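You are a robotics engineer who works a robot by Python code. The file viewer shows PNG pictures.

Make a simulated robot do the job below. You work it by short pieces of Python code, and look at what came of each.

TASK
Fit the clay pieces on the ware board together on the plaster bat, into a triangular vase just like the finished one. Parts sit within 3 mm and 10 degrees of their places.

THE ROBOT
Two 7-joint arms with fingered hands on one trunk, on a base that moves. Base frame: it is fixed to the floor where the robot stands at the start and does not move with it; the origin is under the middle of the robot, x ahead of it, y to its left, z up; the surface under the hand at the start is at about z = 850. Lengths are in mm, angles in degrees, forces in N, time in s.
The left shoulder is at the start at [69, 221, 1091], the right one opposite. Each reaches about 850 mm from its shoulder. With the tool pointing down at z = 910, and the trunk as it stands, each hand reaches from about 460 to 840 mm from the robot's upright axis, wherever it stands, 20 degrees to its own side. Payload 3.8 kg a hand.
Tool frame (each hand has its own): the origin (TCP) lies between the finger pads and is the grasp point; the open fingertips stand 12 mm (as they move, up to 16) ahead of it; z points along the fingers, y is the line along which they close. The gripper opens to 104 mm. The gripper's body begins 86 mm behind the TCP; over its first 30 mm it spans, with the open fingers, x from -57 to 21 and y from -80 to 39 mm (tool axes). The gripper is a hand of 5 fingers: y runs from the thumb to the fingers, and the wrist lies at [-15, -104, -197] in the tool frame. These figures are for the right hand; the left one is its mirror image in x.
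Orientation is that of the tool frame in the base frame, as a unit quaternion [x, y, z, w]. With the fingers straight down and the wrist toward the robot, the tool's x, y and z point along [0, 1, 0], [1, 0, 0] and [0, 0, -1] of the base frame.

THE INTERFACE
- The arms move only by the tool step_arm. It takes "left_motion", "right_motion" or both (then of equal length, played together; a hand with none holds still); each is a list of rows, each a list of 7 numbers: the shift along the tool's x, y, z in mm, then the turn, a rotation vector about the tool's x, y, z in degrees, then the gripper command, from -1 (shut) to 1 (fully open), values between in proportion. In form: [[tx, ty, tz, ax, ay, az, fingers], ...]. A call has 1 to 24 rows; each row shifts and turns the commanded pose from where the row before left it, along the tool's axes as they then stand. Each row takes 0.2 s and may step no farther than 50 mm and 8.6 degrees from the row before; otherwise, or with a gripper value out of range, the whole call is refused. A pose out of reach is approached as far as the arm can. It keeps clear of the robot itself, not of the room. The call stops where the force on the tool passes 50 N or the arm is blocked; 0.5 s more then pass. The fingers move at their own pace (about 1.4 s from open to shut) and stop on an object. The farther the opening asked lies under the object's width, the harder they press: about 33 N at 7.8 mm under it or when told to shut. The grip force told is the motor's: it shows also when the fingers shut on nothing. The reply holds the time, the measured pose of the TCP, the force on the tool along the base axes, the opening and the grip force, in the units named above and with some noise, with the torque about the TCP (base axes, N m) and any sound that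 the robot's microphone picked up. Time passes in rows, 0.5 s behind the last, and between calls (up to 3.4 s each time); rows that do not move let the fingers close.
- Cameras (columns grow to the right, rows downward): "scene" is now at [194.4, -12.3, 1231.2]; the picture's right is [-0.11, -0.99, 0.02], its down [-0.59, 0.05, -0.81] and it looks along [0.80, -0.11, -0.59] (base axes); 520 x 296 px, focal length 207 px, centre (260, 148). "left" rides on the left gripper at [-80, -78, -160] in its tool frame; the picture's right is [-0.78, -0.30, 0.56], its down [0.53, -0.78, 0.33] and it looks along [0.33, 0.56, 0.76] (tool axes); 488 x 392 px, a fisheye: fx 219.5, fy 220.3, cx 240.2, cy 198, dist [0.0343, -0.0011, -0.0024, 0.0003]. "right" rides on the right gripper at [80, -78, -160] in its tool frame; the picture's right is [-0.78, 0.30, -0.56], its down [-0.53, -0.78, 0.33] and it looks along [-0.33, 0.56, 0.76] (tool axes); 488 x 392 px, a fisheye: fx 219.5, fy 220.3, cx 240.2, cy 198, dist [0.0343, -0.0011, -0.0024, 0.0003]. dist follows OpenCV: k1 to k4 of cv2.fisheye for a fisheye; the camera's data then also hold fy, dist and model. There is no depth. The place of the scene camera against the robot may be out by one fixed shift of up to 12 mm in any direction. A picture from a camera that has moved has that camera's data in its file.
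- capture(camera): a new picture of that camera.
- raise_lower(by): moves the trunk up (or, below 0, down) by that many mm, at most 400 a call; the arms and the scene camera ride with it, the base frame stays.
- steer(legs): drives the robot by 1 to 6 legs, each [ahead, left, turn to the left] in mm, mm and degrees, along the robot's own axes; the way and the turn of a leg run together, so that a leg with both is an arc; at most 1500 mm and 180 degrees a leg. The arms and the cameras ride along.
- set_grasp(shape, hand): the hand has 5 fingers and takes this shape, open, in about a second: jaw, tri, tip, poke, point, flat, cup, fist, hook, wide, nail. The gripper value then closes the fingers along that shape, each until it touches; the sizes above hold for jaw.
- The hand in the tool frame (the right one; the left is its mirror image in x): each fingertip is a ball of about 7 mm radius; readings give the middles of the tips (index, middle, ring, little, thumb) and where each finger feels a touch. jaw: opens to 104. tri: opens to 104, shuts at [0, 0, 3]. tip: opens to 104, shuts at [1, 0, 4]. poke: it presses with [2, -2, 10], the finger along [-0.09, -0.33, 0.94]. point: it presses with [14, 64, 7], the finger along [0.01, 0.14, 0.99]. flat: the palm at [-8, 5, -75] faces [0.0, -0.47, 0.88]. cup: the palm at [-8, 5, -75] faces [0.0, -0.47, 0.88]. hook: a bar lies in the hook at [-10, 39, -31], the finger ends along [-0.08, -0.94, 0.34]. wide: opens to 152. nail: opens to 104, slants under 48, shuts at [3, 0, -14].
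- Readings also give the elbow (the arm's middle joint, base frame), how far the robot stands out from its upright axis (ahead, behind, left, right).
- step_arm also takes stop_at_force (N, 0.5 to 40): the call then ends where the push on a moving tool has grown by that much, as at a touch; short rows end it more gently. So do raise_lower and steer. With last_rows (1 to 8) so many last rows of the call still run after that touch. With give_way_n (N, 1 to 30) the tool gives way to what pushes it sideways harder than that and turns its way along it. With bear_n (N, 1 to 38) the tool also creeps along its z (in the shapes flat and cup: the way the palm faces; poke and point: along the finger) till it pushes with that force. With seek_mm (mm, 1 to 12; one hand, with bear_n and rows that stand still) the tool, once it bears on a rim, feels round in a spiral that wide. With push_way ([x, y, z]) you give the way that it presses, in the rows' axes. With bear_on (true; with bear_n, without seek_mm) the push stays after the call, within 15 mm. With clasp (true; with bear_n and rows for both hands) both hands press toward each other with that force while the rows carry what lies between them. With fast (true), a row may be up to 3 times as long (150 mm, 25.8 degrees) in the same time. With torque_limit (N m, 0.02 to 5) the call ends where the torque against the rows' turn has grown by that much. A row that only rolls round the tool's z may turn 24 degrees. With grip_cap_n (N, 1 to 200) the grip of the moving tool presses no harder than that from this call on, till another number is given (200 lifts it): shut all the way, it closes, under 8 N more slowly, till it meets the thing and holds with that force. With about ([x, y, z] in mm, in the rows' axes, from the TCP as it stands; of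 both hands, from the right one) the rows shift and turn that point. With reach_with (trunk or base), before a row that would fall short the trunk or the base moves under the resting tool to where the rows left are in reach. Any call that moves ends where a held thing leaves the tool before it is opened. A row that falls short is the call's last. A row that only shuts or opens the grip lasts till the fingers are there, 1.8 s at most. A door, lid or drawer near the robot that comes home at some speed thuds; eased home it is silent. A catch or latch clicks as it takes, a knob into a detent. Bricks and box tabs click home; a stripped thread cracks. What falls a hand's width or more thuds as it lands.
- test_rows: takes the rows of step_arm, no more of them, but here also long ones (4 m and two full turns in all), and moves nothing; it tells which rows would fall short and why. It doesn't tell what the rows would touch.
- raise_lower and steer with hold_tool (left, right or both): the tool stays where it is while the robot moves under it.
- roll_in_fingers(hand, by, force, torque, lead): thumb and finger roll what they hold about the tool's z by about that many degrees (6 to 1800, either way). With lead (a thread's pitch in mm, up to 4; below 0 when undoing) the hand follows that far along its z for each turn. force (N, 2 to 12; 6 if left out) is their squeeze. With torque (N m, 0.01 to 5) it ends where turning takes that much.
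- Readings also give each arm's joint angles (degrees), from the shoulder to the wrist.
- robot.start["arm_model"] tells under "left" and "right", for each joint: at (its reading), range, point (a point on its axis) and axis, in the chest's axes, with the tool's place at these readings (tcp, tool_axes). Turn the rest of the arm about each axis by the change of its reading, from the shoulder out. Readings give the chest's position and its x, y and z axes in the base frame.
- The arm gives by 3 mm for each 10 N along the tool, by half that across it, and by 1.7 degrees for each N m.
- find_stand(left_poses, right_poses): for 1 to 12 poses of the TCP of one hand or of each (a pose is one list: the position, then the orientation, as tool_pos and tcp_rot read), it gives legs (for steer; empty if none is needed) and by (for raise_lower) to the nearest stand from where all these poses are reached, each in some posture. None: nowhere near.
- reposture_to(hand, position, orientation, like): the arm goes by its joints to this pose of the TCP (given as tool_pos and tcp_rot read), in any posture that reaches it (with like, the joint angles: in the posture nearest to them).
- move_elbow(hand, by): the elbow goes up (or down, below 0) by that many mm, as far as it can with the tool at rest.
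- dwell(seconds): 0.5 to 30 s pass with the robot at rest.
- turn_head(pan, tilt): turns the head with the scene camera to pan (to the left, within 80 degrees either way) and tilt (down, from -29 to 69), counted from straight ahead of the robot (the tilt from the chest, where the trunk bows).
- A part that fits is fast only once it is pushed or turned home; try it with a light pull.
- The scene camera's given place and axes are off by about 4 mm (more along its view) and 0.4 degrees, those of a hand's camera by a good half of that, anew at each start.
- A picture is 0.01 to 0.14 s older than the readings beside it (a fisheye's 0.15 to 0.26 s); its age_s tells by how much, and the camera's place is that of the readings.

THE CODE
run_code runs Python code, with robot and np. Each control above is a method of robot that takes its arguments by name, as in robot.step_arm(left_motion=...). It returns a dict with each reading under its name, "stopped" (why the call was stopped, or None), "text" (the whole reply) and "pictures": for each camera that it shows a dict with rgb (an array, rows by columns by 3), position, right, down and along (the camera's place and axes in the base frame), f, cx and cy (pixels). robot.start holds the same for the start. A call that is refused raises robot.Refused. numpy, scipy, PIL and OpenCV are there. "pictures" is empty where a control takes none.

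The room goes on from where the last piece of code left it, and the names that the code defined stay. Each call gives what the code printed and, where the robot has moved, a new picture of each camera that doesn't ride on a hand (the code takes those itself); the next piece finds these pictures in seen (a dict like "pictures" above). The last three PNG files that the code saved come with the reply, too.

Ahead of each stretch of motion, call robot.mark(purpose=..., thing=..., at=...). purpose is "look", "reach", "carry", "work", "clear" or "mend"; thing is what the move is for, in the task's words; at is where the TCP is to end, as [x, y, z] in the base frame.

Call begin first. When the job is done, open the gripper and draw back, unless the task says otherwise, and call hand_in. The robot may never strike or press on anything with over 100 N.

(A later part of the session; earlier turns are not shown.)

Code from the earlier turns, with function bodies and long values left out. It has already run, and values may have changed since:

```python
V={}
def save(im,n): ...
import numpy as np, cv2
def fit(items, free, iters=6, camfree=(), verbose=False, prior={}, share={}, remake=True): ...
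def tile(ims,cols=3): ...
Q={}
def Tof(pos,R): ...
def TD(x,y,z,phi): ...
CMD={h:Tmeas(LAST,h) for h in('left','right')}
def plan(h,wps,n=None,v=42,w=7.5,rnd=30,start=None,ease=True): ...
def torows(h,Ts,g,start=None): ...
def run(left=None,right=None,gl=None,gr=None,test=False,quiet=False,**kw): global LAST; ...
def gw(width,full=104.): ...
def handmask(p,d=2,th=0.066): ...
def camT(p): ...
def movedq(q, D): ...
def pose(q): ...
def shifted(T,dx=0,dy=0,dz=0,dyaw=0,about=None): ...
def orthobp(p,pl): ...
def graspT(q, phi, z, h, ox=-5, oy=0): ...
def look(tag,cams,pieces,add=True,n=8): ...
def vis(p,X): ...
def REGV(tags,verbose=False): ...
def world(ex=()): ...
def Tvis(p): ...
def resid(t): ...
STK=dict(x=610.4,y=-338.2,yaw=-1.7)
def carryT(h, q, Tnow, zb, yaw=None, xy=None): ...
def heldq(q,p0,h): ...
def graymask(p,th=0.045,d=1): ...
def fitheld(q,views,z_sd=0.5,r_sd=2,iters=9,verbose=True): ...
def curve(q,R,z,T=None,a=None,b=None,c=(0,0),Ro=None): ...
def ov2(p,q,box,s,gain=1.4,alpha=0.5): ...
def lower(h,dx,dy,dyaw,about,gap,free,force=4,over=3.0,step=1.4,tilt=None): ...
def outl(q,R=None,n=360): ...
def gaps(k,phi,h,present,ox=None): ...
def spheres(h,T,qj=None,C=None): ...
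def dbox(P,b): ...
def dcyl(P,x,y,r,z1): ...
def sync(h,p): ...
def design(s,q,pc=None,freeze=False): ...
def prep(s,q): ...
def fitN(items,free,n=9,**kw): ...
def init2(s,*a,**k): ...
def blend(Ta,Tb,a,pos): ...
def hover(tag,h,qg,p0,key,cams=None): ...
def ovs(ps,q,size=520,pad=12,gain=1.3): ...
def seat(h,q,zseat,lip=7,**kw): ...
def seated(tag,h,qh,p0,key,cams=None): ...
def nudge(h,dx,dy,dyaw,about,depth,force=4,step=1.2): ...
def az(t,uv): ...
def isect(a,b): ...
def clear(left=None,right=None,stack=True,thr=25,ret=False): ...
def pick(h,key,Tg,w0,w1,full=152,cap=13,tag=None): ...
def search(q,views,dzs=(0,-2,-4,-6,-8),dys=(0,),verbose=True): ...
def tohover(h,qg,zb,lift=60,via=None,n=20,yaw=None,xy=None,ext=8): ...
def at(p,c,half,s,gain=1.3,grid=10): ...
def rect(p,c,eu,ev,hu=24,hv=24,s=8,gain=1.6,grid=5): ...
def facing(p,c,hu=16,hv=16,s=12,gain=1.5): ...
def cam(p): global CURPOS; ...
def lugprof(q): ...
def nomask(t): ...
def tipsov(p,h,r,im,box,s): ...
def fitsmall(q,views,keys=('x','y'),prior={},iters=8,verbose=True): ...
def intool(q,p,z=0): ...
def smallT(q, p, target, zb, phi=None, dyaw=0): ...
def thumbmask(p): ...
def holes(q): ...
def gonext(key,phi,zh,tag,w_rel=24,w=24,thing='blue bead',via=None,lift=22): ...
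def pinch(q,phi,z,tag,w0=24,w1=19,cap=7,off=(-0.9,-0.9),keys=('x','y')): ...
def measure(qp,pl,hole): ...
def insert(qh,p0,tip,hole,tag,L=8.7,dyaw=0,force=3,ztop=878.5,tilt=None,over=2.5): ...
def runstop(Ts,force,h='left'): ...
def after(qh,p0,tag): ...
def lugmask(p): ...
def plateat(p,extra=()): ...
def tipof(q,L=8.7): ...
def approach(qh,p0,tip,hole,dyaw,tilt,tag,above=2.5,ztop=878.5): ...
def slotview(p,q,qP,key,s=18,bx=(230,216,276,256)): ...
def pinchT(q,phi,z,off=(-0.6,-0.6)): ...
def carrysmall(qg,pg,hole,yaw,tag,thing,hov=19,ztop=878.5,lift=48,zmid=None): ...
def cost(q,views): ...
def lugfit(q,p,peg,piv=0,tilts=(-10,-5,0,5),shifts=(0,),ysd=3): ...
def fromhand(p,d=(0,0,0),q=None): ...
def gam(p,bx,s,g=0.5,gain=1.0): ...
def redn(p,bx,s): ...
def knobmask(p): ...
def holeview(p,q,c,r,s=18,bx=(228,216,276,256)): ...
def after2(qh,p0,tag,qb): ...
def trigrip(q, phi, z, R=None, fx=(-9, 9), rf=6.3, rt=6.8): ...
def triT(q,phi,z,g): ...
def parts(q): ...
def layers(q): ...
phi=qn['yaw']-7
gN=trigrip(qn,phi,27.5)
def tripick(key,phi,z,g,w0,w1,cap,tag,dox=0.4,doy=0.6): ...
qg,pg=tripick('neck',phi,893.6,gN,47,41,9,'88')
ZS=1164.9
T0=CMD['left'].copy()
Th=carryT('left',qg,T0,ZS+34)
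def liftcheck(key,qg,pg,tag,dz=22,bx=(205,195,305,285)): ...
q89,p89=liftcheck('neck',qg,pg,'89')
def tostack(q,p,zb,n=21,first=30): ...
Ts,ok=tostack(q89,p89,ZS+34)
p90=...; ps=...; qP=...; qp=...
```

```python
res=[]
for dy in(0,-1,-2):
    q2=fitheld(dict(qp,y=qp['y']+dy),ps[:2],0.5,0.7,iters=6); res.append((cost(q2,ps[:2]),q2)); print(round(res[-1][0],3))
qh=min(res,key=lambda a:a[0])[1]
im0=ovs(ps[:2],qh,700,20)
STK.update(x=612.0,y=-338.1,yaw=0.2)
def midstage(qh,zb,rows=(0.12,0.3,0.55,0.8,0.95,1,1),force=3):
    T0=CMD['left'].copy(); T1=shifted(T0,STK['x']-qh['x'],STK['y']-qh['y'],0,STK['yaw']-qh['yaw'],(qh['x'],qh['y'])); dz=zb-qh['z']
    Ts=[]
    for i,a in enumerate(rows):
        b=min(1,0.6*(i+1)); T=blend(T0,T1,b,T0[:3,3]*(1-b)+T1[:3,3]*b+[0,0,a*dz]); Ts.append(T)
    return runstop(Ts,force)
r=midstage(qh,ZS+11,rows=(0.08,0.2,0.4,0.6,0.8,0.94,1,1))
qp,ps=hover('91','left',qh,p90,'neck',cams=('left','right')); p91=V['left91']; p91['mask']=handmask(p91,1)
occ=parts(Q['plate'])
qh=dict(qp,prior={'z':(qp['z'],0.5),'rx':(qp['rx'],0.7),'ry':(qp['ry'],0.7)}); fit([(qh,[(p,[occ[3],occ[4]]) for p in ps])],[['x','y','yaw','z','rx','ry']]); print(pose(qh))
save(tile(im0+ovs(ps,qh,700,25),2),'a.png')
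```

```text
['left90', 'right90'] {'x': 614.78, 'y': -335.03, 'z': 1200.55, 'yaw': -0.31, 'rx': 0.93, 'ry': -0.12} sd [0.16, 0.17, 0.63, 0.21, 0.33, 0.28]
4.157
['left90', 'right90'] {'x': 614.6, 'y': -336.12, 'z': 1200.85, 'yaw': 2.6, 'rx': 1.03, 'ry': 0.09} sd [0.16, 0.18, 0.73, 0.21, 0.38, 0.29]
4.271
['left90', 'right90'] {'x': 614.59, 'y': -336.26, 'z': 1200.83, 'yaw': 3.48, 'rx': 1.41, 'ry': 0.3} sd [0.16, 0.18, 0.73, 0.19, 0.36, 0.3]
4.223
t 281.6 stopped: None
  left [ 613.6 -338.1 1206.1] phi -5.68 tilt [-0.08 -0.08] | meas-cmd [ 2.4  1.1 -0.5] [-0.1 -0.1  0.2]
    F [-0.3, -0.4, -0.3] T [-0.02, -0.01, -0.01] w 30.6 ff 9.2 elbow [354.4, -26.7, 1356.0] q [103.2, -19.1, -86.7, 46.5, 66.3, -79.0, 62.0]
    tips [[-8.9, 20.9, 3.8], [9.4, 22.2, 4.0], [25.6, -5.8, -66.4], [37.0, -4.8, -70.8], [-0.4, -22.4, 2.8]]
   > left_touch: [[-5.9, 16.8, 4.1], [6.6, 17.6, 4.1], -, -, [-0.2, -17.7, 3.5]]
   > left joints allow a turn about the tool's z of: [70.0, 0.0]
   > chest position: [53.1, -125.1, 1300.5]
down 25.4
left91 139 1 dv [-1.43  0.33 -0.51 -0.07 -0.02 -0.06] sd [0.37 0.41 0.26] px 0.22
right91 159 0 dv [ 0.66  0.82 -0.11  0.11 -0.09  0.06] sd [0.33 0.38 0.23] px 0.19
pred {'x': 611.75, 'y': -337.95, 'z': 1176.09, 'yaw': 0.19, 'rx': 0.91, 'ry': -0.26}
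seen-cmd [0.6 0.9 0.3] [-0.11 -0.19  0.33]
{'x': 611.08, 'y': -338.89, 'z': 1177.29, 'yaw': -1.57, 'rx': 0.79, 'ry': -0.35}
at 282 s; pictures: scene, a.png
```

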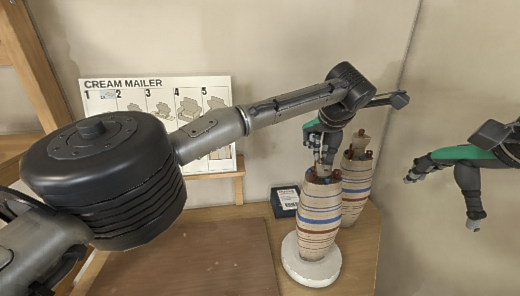

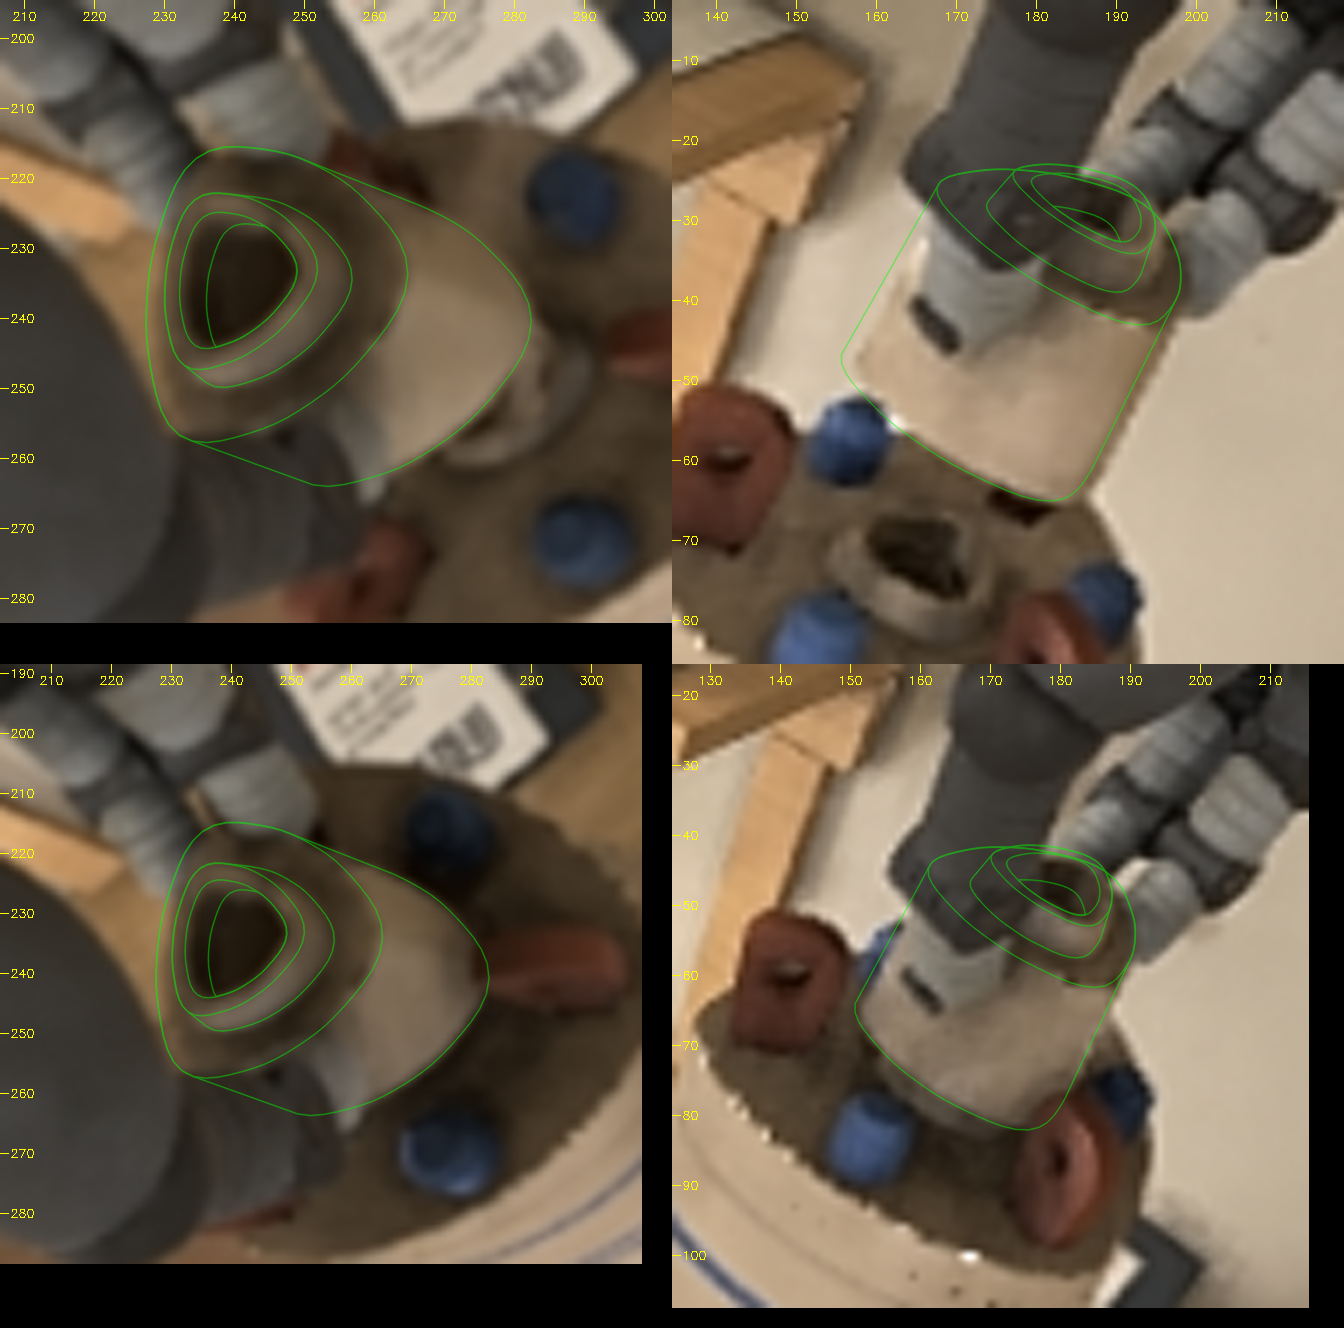

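```python
T0=CMD['left'].copy(); Ts=[shifted(T0,0.5,0.3,-z) for z in [2.5]+list(np.arange(4,16.5,1.3))]
r=runstop(Ts,4.5)
qp,ps=hover('92','left',qh,p91,'neck',cams=('left','right')); p92=V['left92']; p92['mask']=handmask(p92,1)
qs=dict(qp,prior={'z':(qp['z'],0.7),'rx':(0,0.7),'ry':(0,0.7)}); fit([(qs,[(p,[occ[3],occ[4]]) for p in ps])],[['x','y','yaw','z','rx','ry']]); print(pose(qs))
save(tile(ovs(ps,qs,800,25,1.6),2),'a.png')
```

```text
t 284.0 stopped: stopped in row 10 (left hand): the force on the tool changed by as much as was asked; the commanded pose now lies on the row's line, as far along as the tool got
  left [ 612.3 -338.9 1195.3] phi -5.68 tilt [-0.01 -0.16] | meas-cmd [ 0.2 -0.6  4.2] [-0.  -0.2  0.2]
    F [0.9, 1.1, 1.2] T [0.03, -0.04, -0.01] w 29.4 ff 8.7 elbow [355.2, -26.2, 1353.0] q [102.1, -18.8, -87.2, 47.3, 65.4, -78.5, 62.8]
    tips [[-7.7, 19.0, 3.7], [9.4, 22.2, 4.0], [25.6, -3.7, -66.2], [37.0, -4.8, -70.8], [-0.5, -21.1, 2.2]]
   > left_touch: [[-6.4, 16.9, 4.3], [4.9, 19.7, 10.2], -, -, [0.7, -18.3, 1.6]]
   > left joints allow a turn about the tool's z of: [70.0, -10.0]
   > chest position: [52.9, -124.9, 1300.5]
   > stopped in row 10 (left hand): the force on the tool changed by as much as was asked; the commanded pose now lies on the row's line, as far along as the tool got
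down 10.8
left92 146 1 dv [-1.04  0.81  1.71 -0.04 -0.02  0.04] sd [0.35 0.38 0.24] px 0.26
right92 166 0 dv [ 0.52  1.33 -0.06  0.15 -0.09  0.09] sd [0.31 0.36 0.21] px 0.18
pred {'x': 611.22, 'y': -338.5, 'z': 1165.52, 'yaw': -1.54, 'rx': 0.77, 'ry': -0.42}
seen-cmd [-0.2  0.4 -0.7] [-0.13 -0.27  0.36]
{'x': 610.86, 'y': -338.6, 'z': 1165.84, 'yaw': -1.76, 'rx': 0.26, 'ry': -0.36}
at 284 s; pictures: scene, a.png
```

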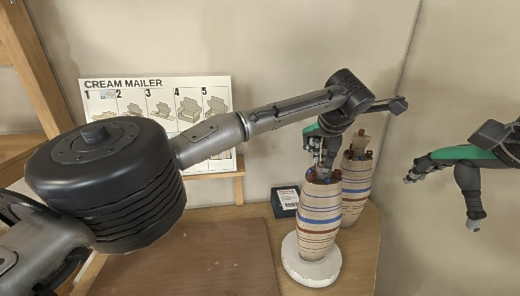

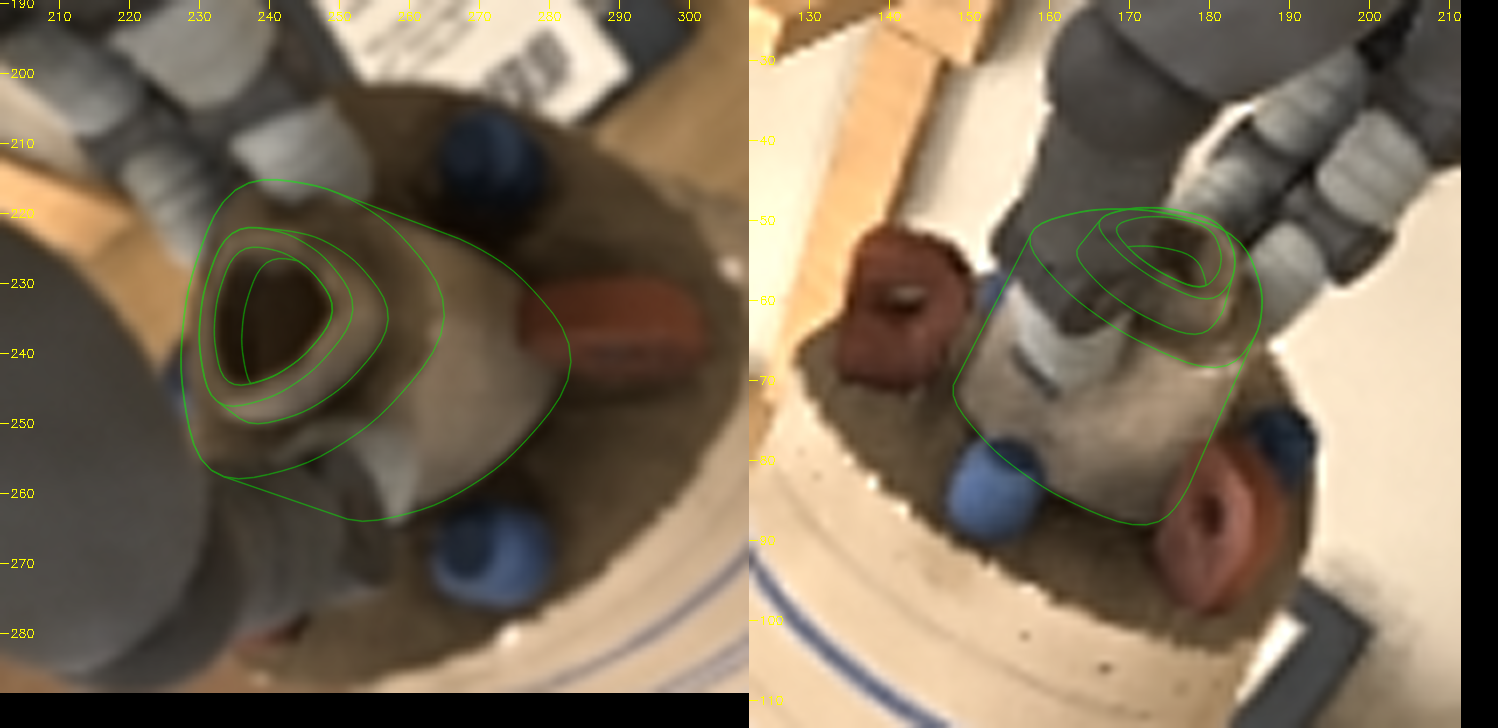

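```python
Q['neck_board']=dict(Q['neck']); Q['neck']=dict(qs,prior={},rx=0,ry=0,z=1165.2); STK['top']=1204
qf=Q['flare']; phi=qf['yaw']-12; gF=trigrip(qf,phi,16.5); print(gF)
Tg=triT(qf,phi,879.6,gF); Th=shifted(Tg,0,0,27)
robot.mark(purpose='reach',thing='flared rim',at=[float(v) for v in Tg[:3,3]])
T0=CMD['left'].copy(); Ta=shifted(T0,0,0,5); T1=shifted(T0,0,0,34); T2=blend(T1,Th,0.3,[572,-235,1225])
Ts=[shifted(T0,0,0,1.0),shifted(T0,0,0,2.0),Ta]+plan('left',[T1,T2,shifted(Th,6,-12,34),Th],rnd=18,n=18,start=Ta)+[Th]
g=[gw(37),gw(38),gw(40),gw(42)]+[gw(w) for w in np.linspace(44,64,8)]+[gw(64)]*10
r=run(left=Ts,gl=g,test=True); clear(left=Ts,thr=45)
for z in(1214,1238,1256): print(z,robot.test_rows(left_motion=torows('left',[TD(614,-336,z,-12)],[1.]))['text'][:160])
if 'every row' in r['text']:
    r=run(left=Ts,gl=g)
    ps=look('93',('left','right'),world()); pl,pr=ps; pl['mask']=handmask(pl,1); sync('left',pl)
    qf=fitsmall(Q['flare'],[pl],keys=('x','y','yaw'))
    qn=dict(Q['neck'],prior={'z':(1165.2,0.5)}); fit([(qn,[(pr,[occ[3],occ[4]])])],[['x','y','yaw','z']]); print(pose(qn))
    save(tile([ovs([pl],qf,700,25,1.5)[0],ovs([pr],qn,800,28,1.4)[0]],2),'a.png')
```

```text
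{'ox': np.float64(-3.5), 'oy': np.float64(-0.8), 'span': np.float64(62.1), 'fy': np.float64(31.8), 'ty': np.float64(-30.3), 'ang': array([-26.,  37.,   0.])}
22 rows: every row is in reach
left fingertips at the last pose, as now bent (base frame): [[503.0, -85.0, 903.0], [505.0, -68.0, 902.0], [479.0, -53.0, 972.0], [477.0, -41.0, 977.0], [463.0, -79.0, 904.0]]
{'left-stack': (-8.0, 0, 'tip'), 'arms': (68.8, 0, 'camera/knuckle')}
1214 every row is in reach
left fingertips at the last pose, as now bent (base frame): [[631.0, -348.0, 1211.0], [638.0, -332.0, 1210.0], [616.0, -311.0, 1280.0], [6
1238 every row is in reach
left fingertips at the last pose, as now bent (base frame): [[631.0, -348.0, 1235.0], [638.0, -332.0, 1234.0], [616.0, -311.0, 1304.0], [6
1256 every row is in reach
left fingertips at the last pose, as now bent (base frame): [[631.0, -348.0, 1253.0], [638.0, -332.0, 1252.0], [616.0, -311.0, 1322.0], [6
t 288.7 stopped: None
  left [483.9 -79.  907.1] phi 2.43 tilt [-0.16 -0.  ] | meas-cmd [-0.6 -3.   0.5] [-0.2 -0.  -0. ]
    F [0.6, 0.3, -0.8] T [-0.03, 0.0, 0.01] w 64.5 ff 0.0 elbow [350.6, 228.5, 1249.9] q [83.2, 31.5, -117.2, 115.1, 29.6, -71.7, 107.4]
    tips [[-9.1, 39.1, 4.4], [8.3, 39.7, 4.0], [25.4, -7.7, -55.8], [36.9, -8.1, -61.9], [0.4, -39.7, 3.1]]
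   > left joints allow a turn about the tool's z of: [70.0, -100.0]
   > chest position: [52.9, -124.9, 1301.0]
left93 129 2 dv [ 0.42 -0.34  0.23  0.02 -0.01  0.04] sd [0.12 0.12 0.09] px 0.35
right93 140 1 dv [ 0.52  0.57 -0.01  0.08 -0.07  0.04] sd [0.34 0.39 0.23] px 0.18
seen-cmd [-1.1 -3.   0.6] [-0.24 -0.01  0.  ]
{'x': 483.74, 'y': -79.52, 'z': 862.35, 'yaw': 14.52, 'rx': 0.0, 'ry': 0.0} {} sd [0.07, 0.08, 0.34]
{'x': 612.98, 'y': -337.79, 'z': 1165.18, 'yaw': 0.93, 'rx': 0.0, 'ry': 0.0}
at 289 s; pictures: scene, a.png
```

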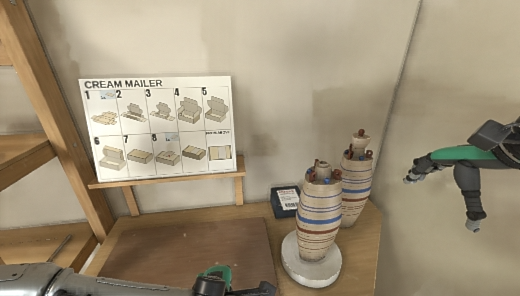

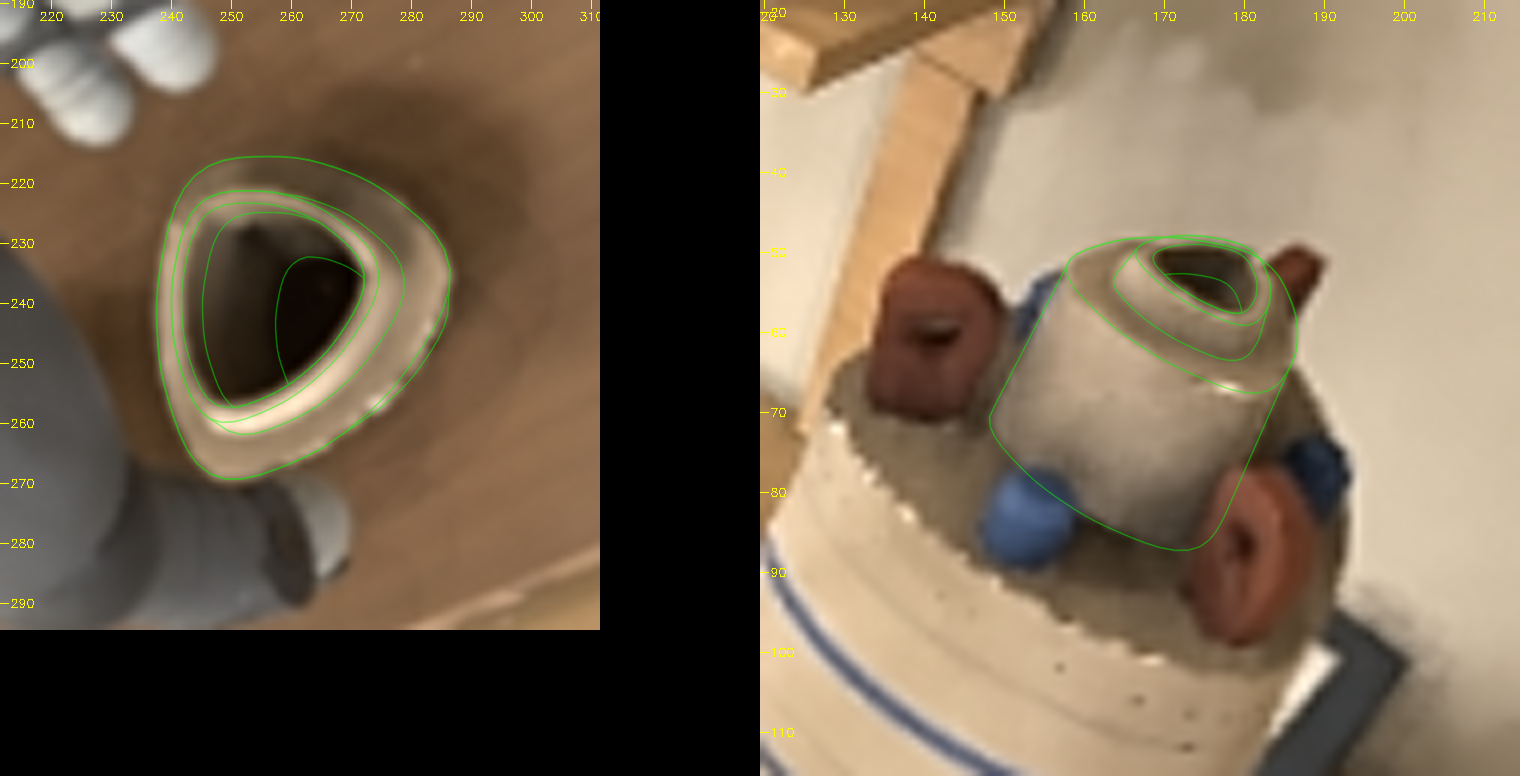

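```python
Q['neck'].update(x=612.0,y=-338.1,yaw=0.2); Q['flare'].update(x=qf['x'],y=qf['y'],yaw=qf['yaw'])
qg,pg=tripick('flare',phi,879.8,gF,63,57,9,'94',dox=0,doy=0.6)
```

```text
t 291.3 stopped: None
  left [483.8 -77.6 879.7] phi 2.43 tilt [-0.16 -0.  ] | meas-cmd [ 0.  -1.6 -0.1] [-0.2 -0.  -0. ]
    F [0.3, 0.4, -0.1] T [-0.02, 0.02, -0.02] w 42.1 ff 8.7 elbow [350.8, 222.9, 1235.1] q [79.8, 30.4, -118.1, 111.9, 26.3, -70.2, 108.5]
    tips [[-9.6, 25.8, 3.9], [8.4, 27.2, 3.6], [25.0, -6.5, -60.6], [36.0, -6.8, -65.7], [-0.2, -30.0, 4.0]]
   > left_touch: [[-6.0, 22.1, 2.1], [6.0, 23.2, 1.8], -, -, [0.2, -24.5, -0.7]]
   > left joints allow a turn about the tool's z of: [70.0, -100.0]
   > chest position: [52.9, -125.0, 1301.0]
left94 136 1 dv [-0.06  0.7  -1.02 -0.05 -0.05 -0.01] sd [0.11 0.09 0.08] px 0.41
seen-cmd [-0.8 -1.8  0.9] [-0.18 -0.02  0.05]
{'x': 482.53, 'y': -79.98, 'z': 862.35, 'yaw': 13.42, 'rx': 0.0, 'ry': 0.0} {} sd [0.07, 0.08, 0.38]
[-2.06 -0.58 18.37]
at 291 s; pictures: scene, a.png
```

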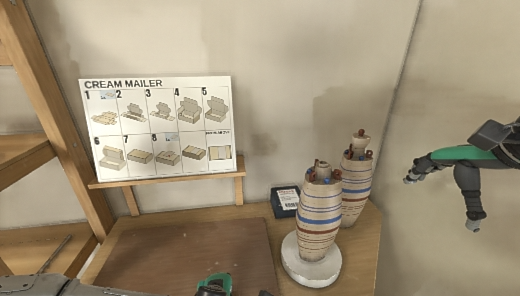

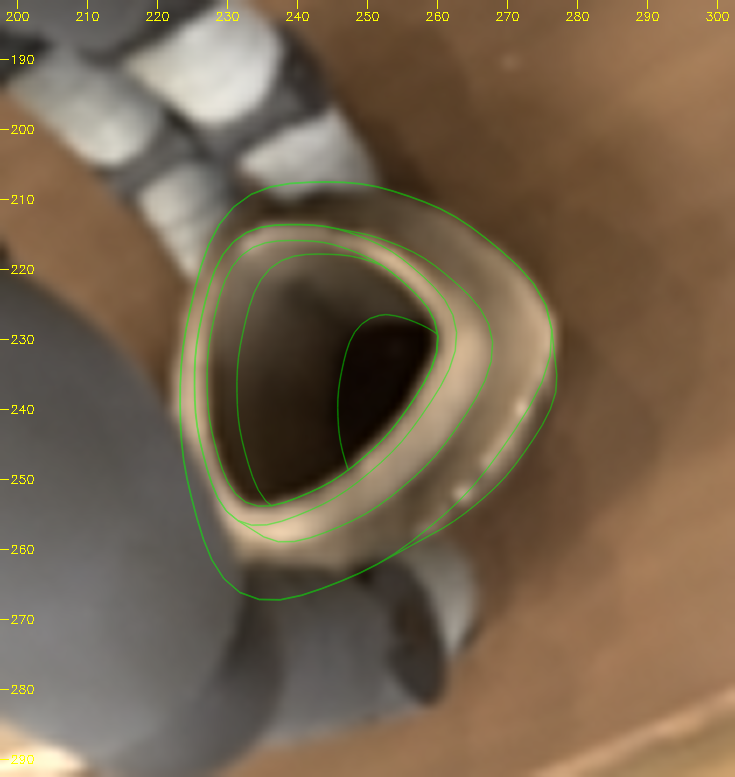

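```python
ZS=1197.2; STK.update(x=611.9,y=-338.2,yaw=0.1)
Ts,ok=tostack(qg,pg,ZS+17,first=50)
robot.mark(purpose='carry',thing='flared rim',at=[float(v) for v in shifted(Ts[-1],0,0,-17)[:3,3]])
if ok:
    r=run(left=Ts)
    qp,ps=hover('95','left',qg,pg,'flare',cams=('left','right')); p95=V['left95']; p95['mask']=handmask(p95,1)
    res=[]
    for dz in(-1,1):
      for dy in(-1,1):
        q2=fitheld(dict(qp,y=qp['y']+dy,z=qp['z']+dz),ps,1.5,2,iters=6); res.append((cost(q2,ps),q2)); print(round(res[-1][0],3))
    qh=min(res,key=lambda a:a[0])[1]
    qn=dict(Q['neck'],prior={'z':(1165.2,0.3)}); fit([(qn,[(p,[occ[3],occ[4],qh]) for p in ps])],[['x','y','yaw','z']]); print(pose(qn))
    save(tile(ovs(ps,qh,780,22,1.5)+ovs(ps,qn,780,15,1.5),2),'a.png')
```

```text
23 rows: every row is in reach
left fingertips at the last pose, as now bent (base frame): [[639.0, -347.0, 1227.0], [643.0, -330.0, 1227.0], [612.0, -307.0, 1291.0], [615.0, -297.0, 1297.0], [585.0, -328.0, 1228.0]]
{'left-stack': (20.6, 22, 'tip'), 'arms': (90.8, 18, 'camera/camera')}
t 296.1 stopped: None
  left [ 613.9 -334.7 1229.9] phi -10.55 tilt [-0.34 -0.13] | meas-cmd [ 1.   1.5 -2.7] [-0.3 -0.1  0.3]
    F [-0.4, -0.9, -0.6] T [0.0, 0.0, 0.01] w 39.8 ff 8.7 elbow [354.8, -15.5, 1373.9] q [105.7, -17.0, -86.6, 47.4, 70.7, -77.2, 56.3]
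    tips [[-9.6, 25.8, 3.9], [8.4, 27.2, 3.6], [25.1, -3.8, -65.1], [37.1, -4.5, -71.0], [-0.2, -30.0, 4.0]]
   > left_touch: [[-7.4, 21.6, 1.3], [5.6, 23.3, 2.3], -, -, [0.8, -25.2, -0.9]]
   > left joints allow a turn about the tool's z of: [60.0, -10.0]
   > chest position: [53.3, -126.0, 1303.6]
left95 150 1 dv [-0.78  1.67  1.25 -0.07 -0.22  0.07] sd [0.4  0.42 0.28] px 0.22
right95 161 0 dv [ 0.94  1.43 -0.03  0.14 -0.11  0.07] sd [0.33 0.37 0.22] px 0.2
pred {'x': 612.84, 'y': -334.89, 'z': 1211.63, 'yaw': 0.49, 'rx': -0.06, 'ry': -0.06}
seen-cmd [ 0.9  3.3 -2.6] [-0.25 -0.04  0.44]
['left95', 'right95'] {'x': 612.08, 'y': -334.66, 'z': 1213.07, 'yaw': 1.18, 'rx': 1.23, 'ry': 0.46} sd [0.18, 0.14, 0.51, 0.21, 0.34, 0.29]
4.589
['left95', 'right95'] {'x': 611.78, 'y': -334.54, 'z': 1213.51, 'yaw': 0.09, 'rx': 1.36, 'ry': 0.69} sd [0.16, 0.14, 0.5, 0.18, 0.33, 0.28]
4.536
['left95', 'right95'] {'x': 611.8, 'y': -335.07, 'z': 1213.81, 'yaw': 1.21, 'rx': 1.73, 'ry': 0.65} sd [0.16, 0.12, 0.5, 0.16, 0.31, 0.27]
4.55
['left95', 'right95'] {'x': 611.65, 'y': -334.65, 'z': 1213.8, 'yaw': -0.32, 'rx': 1.66, 'ry': 0.9} sd [0.15, 0.13, 0.5, 0.15, 0.31, 0.27]
4.522
{'x': 612.92, 'y': -337.43, 'z': 1165.27, 'yaw': 2.16, 'rx': 0.0, 'ry': 0.0}
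at 296 s; pictures: scene, a.png
```

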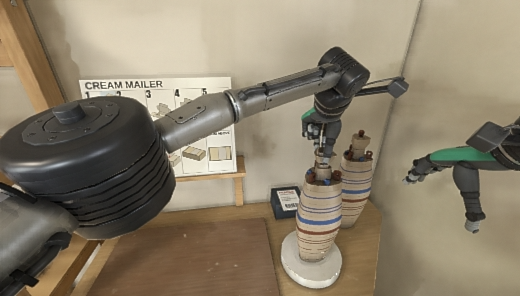

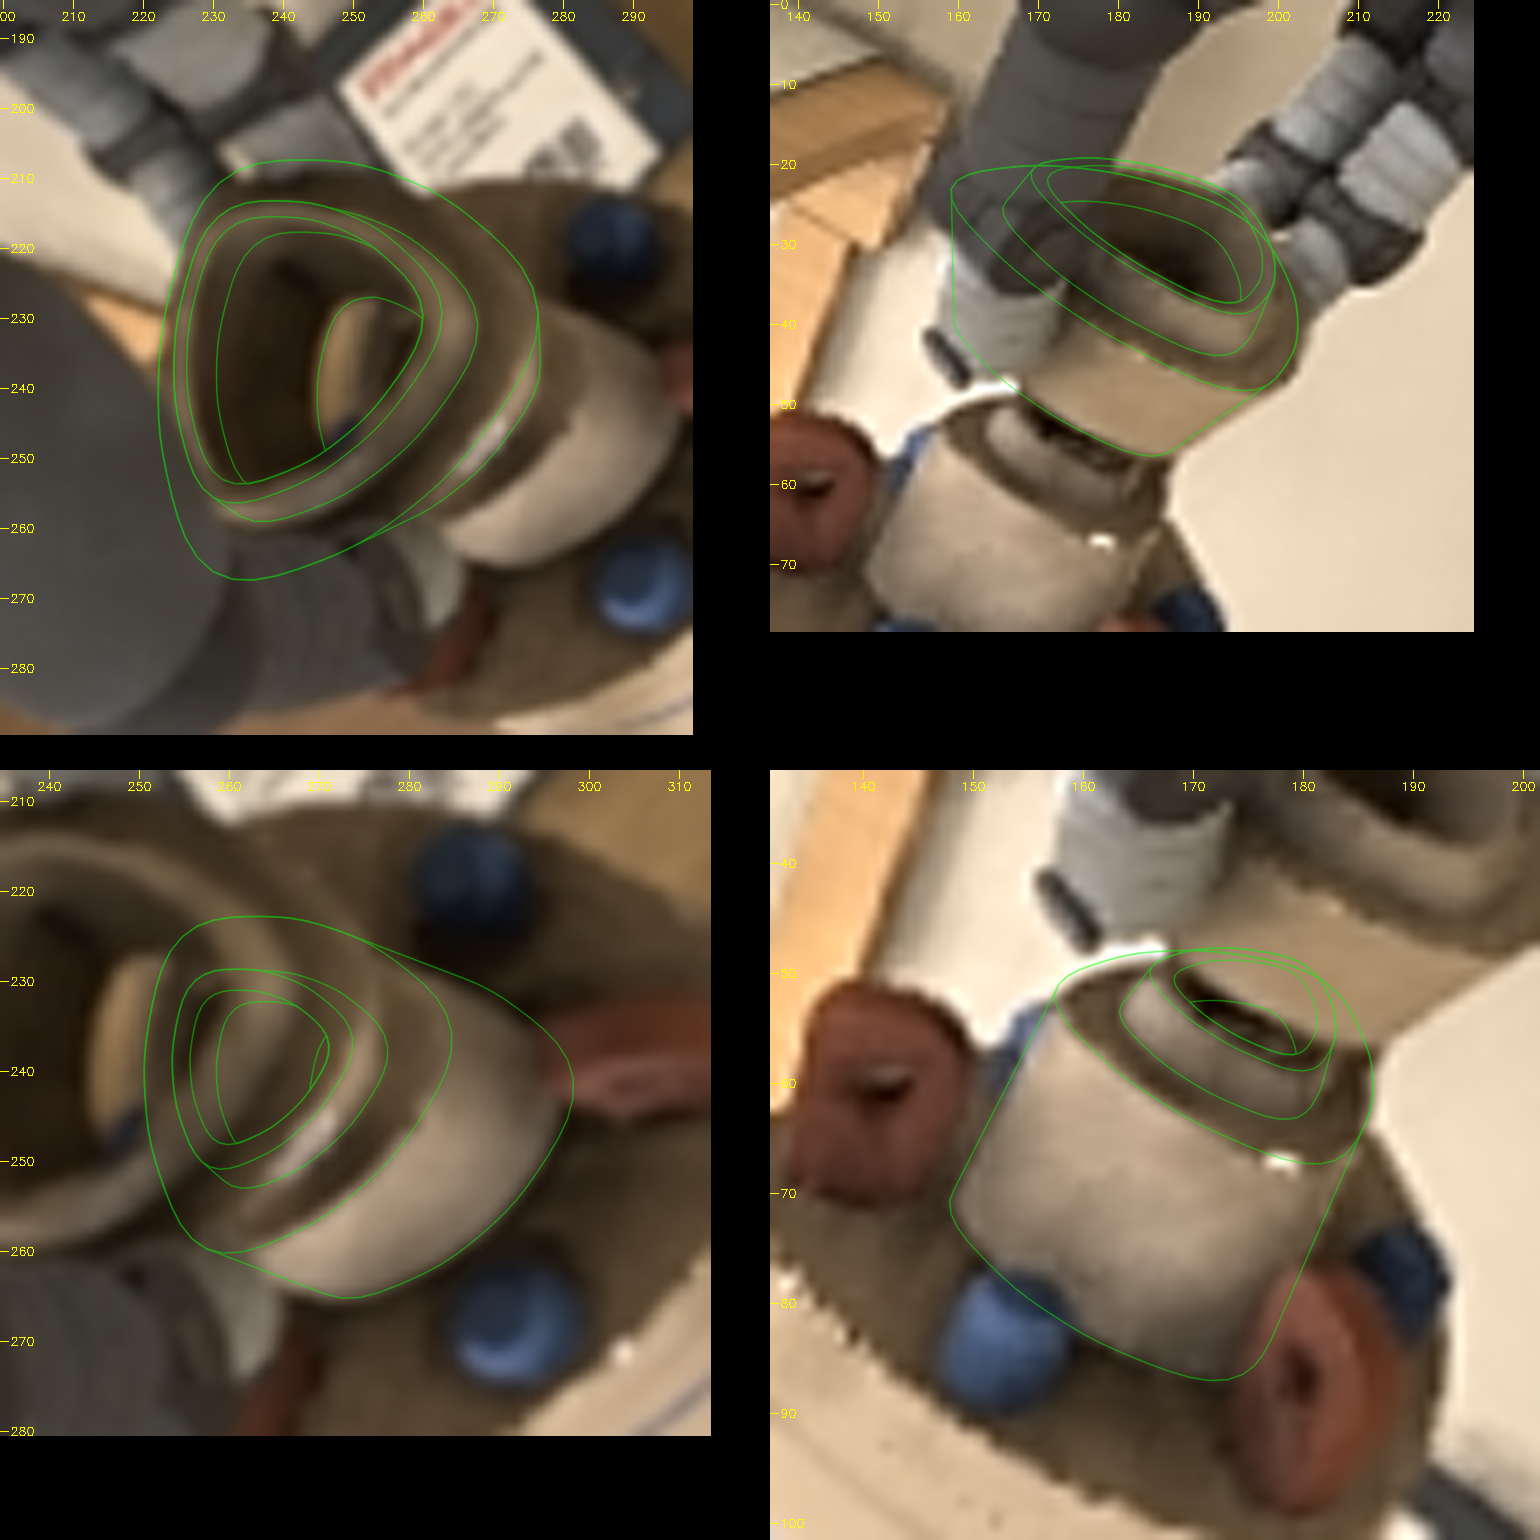

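```python
qh.update(x=612.0,y=-334.8,z=1213.0,rx=0.8,ry=0.4,yaw=0.3)
STK.update(x=612.4,y=-338.0,yaw=0.6)
r=midstage(qh,ZS+9.3,rows=(0.2,0.55,0.9,1,1))
qp,ps=hover('96','left',qh,p95,'flare',cams=('left','right')); p96=V['left96']; p96['mask']=handmask(p96,1)
qh=fitheld(qp,ps,0.7,1,iters=6)
qn=dict(Q['neck'],prior={'z':(1165.2,0.3)}); fit([(qn,[(p,[occ[3],occ[4],qh]) for p in ps])],[['x','y','yaw','z']]); print(pose(qn))
save(tile(ovs(ps,qh,780,22,1.5),2),'a.png')
```

```text
t 298.3 stopped: None
  left [ 614.6 -337.3 1223.9] phi -10.55 tilt [-0.16  0.01] | meas-cmd [ 0.7 -0.2 -0.4] [-0.2  0.   0. ]
    F [0.5, 0.0, -0.7] T [0.02, -0.02, 0.04] w 39.8 ff 8.9 elbow [353.2, -22.5, 1377.0] q [107.4, -17.6, -90.1, 46.6, 74.5, -75.4, 56.7]
    tips [[-9.6, 25.8, 3.9], [8.4, 27.2, 3.6], [25.1, -3.8, -65.1], [37.1, -4.5, -71.0], [-0.2, -30.0, 4.0]]
   > left_touch: [[-7.2, 21.7, 2.6], [5.8, 22.7, 2.1], -, -, [0.5, -24.8, -1.2]]
   > left joints allow a turn about the tool's z of: [60.0, -10.0]
   > chest position: [53.7, -125.0, 1300.4]
down 6.0
left96 151 1 dv [-1.43  1.23  0.32  0.05 -0.07 -0.03] sd [0.38 0.41 0.27] px 0.23
right96 157 0 dv [ 0.48  1.04  0.01  0.09 -0.09  0.06] sd [0.33 0.38 0.23] px 0.17
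pred {'x': 611.88, 'y': -338.83, 'z': 1207.3, 'yaw': 0.24, 'rx': 0.74, 'ry': 0.43}
seen-cmd [-0.2  0.2  0. ] [-0.31 -0.01  0.08]
['left96', 'right96'] {'x': 610.66, 'y': -339.29, 'z': 1209.27, 'yaw': 0.99, 'rx': 0.72, 'ry': 0.84} sd [0.21, 0.14, 0.46, 0.23, 0.33, 0.3]
{'x': 611.91, 'y': -338.38, 'z': 1165.67, 'yaw': -0.05, 'rx': 0.0, 'ry': 0.0}
at 298 s; pictures: scene, a.png
```

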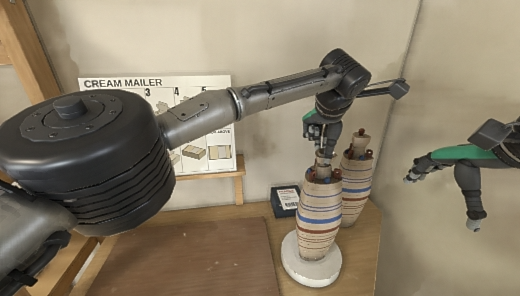

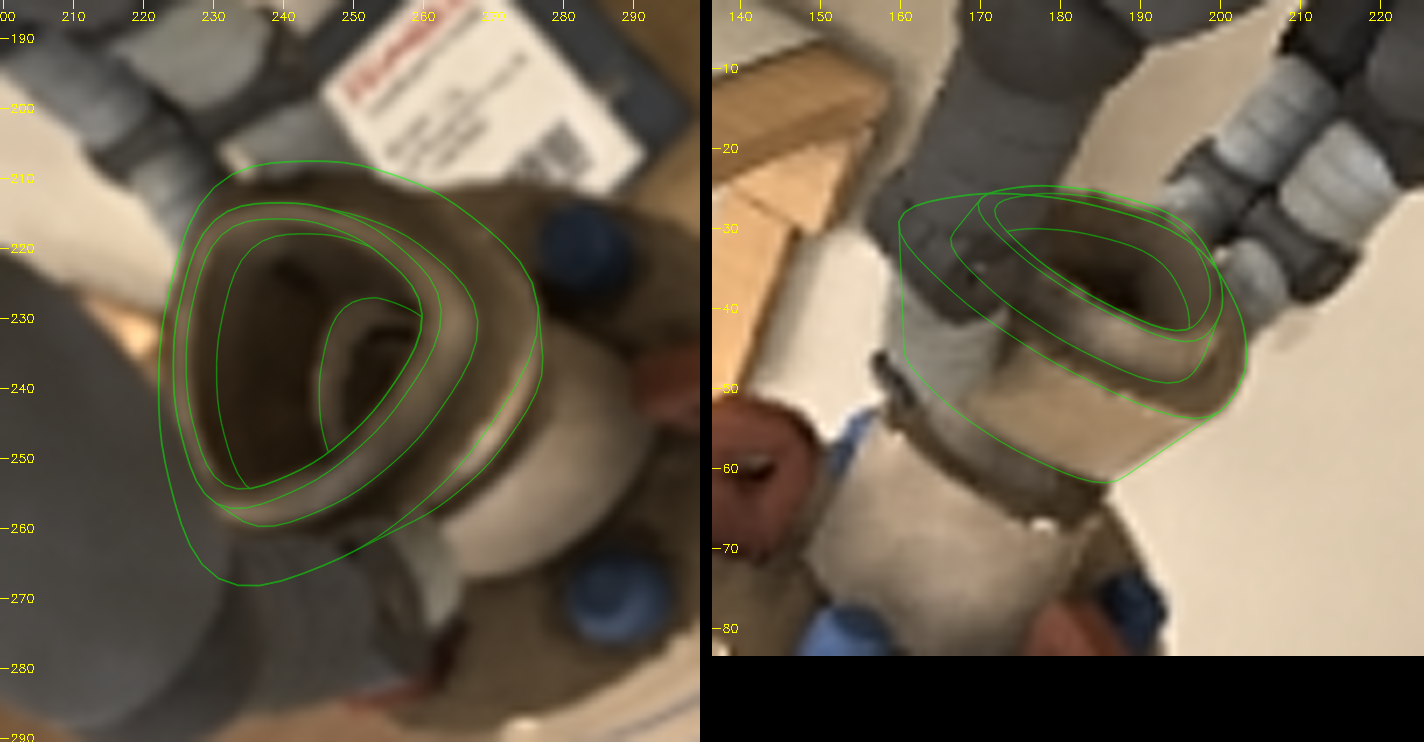

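```python
T0=CMD['left'].copy(); Ts=[shifted(T0,0.5,0.4,-z) for z in np.arange(1.5,16.5,1.3)]
r=runstop(Ts,4)
qp,ps=hover('97','left',qh,p96,'flare',cams=('left','right')); p97=V['left97']; p97['mask']=handmask(p97,1)
qs=fitheld(qp,ps,0.7,1,iters=6)
save(tile(ovs(ps,qs,780,25,1.5)+[at(p,[612,-338,1197],38,10) for p in ps],2),'a.png')
```

```text
t 301.2 stopped: None
  left [ 616.8 -335.4 1209.5] phi -10.55 tilt [-0.34 -0.13] | meas-cmd [2.6 1.2 1. ] [-0.3 -0.1  0. ]
    F [0.0, 0.9, 1.4] T [-0.02, -0.04, 0.02] w 37.4 ff 8.6 elbow [355.4, -16.2, 1371.5] q [105.7, -16.7, -90.9, 48.5, 73.1, -74.3, 58.2]
    tips [[-9.4, 23.0, 4.6], [9.0, 24.5, 3.6], [25.1, -3.8, -65.1], [37.1, -4.5, -71.0], [-0.6, -29.0, 3.4]]
   > left_touch: [[-7.7, 19.7, 2.4], [5.6, 21.1, 2.4], -, -, [-0.2, -23.1, -0.3]]
   > left joints allow a turn about the tool's z of: [70.0, -10.0]
   > chest position: [52.2, -124.5, 1301.3]
down 14.4
left97 158 1 dv [-1.11  1.48  0.94  0.05 -0.01  0.05] sd [0.35 0.37 0.24] px 0.22
right97 168 0 dv [ 0.53  1.12  0.01  0.14 -0.11  0.07] sd [0.32 0.36 0.22] px 0.17
pred {'x': 612.0, 'y': -338.05, 'z': 1194.08, 'yaw': 1.04, 'rx': 0.75, 'ry': 0.84}
seen-cmd [0.8 0.9 0.6] [-0.28 -0.01  0.12]
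['left97', 'right97'] {'x': 613.97, 'y': -337.83, 'z': 1196.09, 'yaw': 1.02, 'rx': -0.51, 'ry': 0.07} sd [0.23, 0.17, 0.47, 0.23, 0.37, 0.33]
at 301 s; pictures: scene, a.png
```

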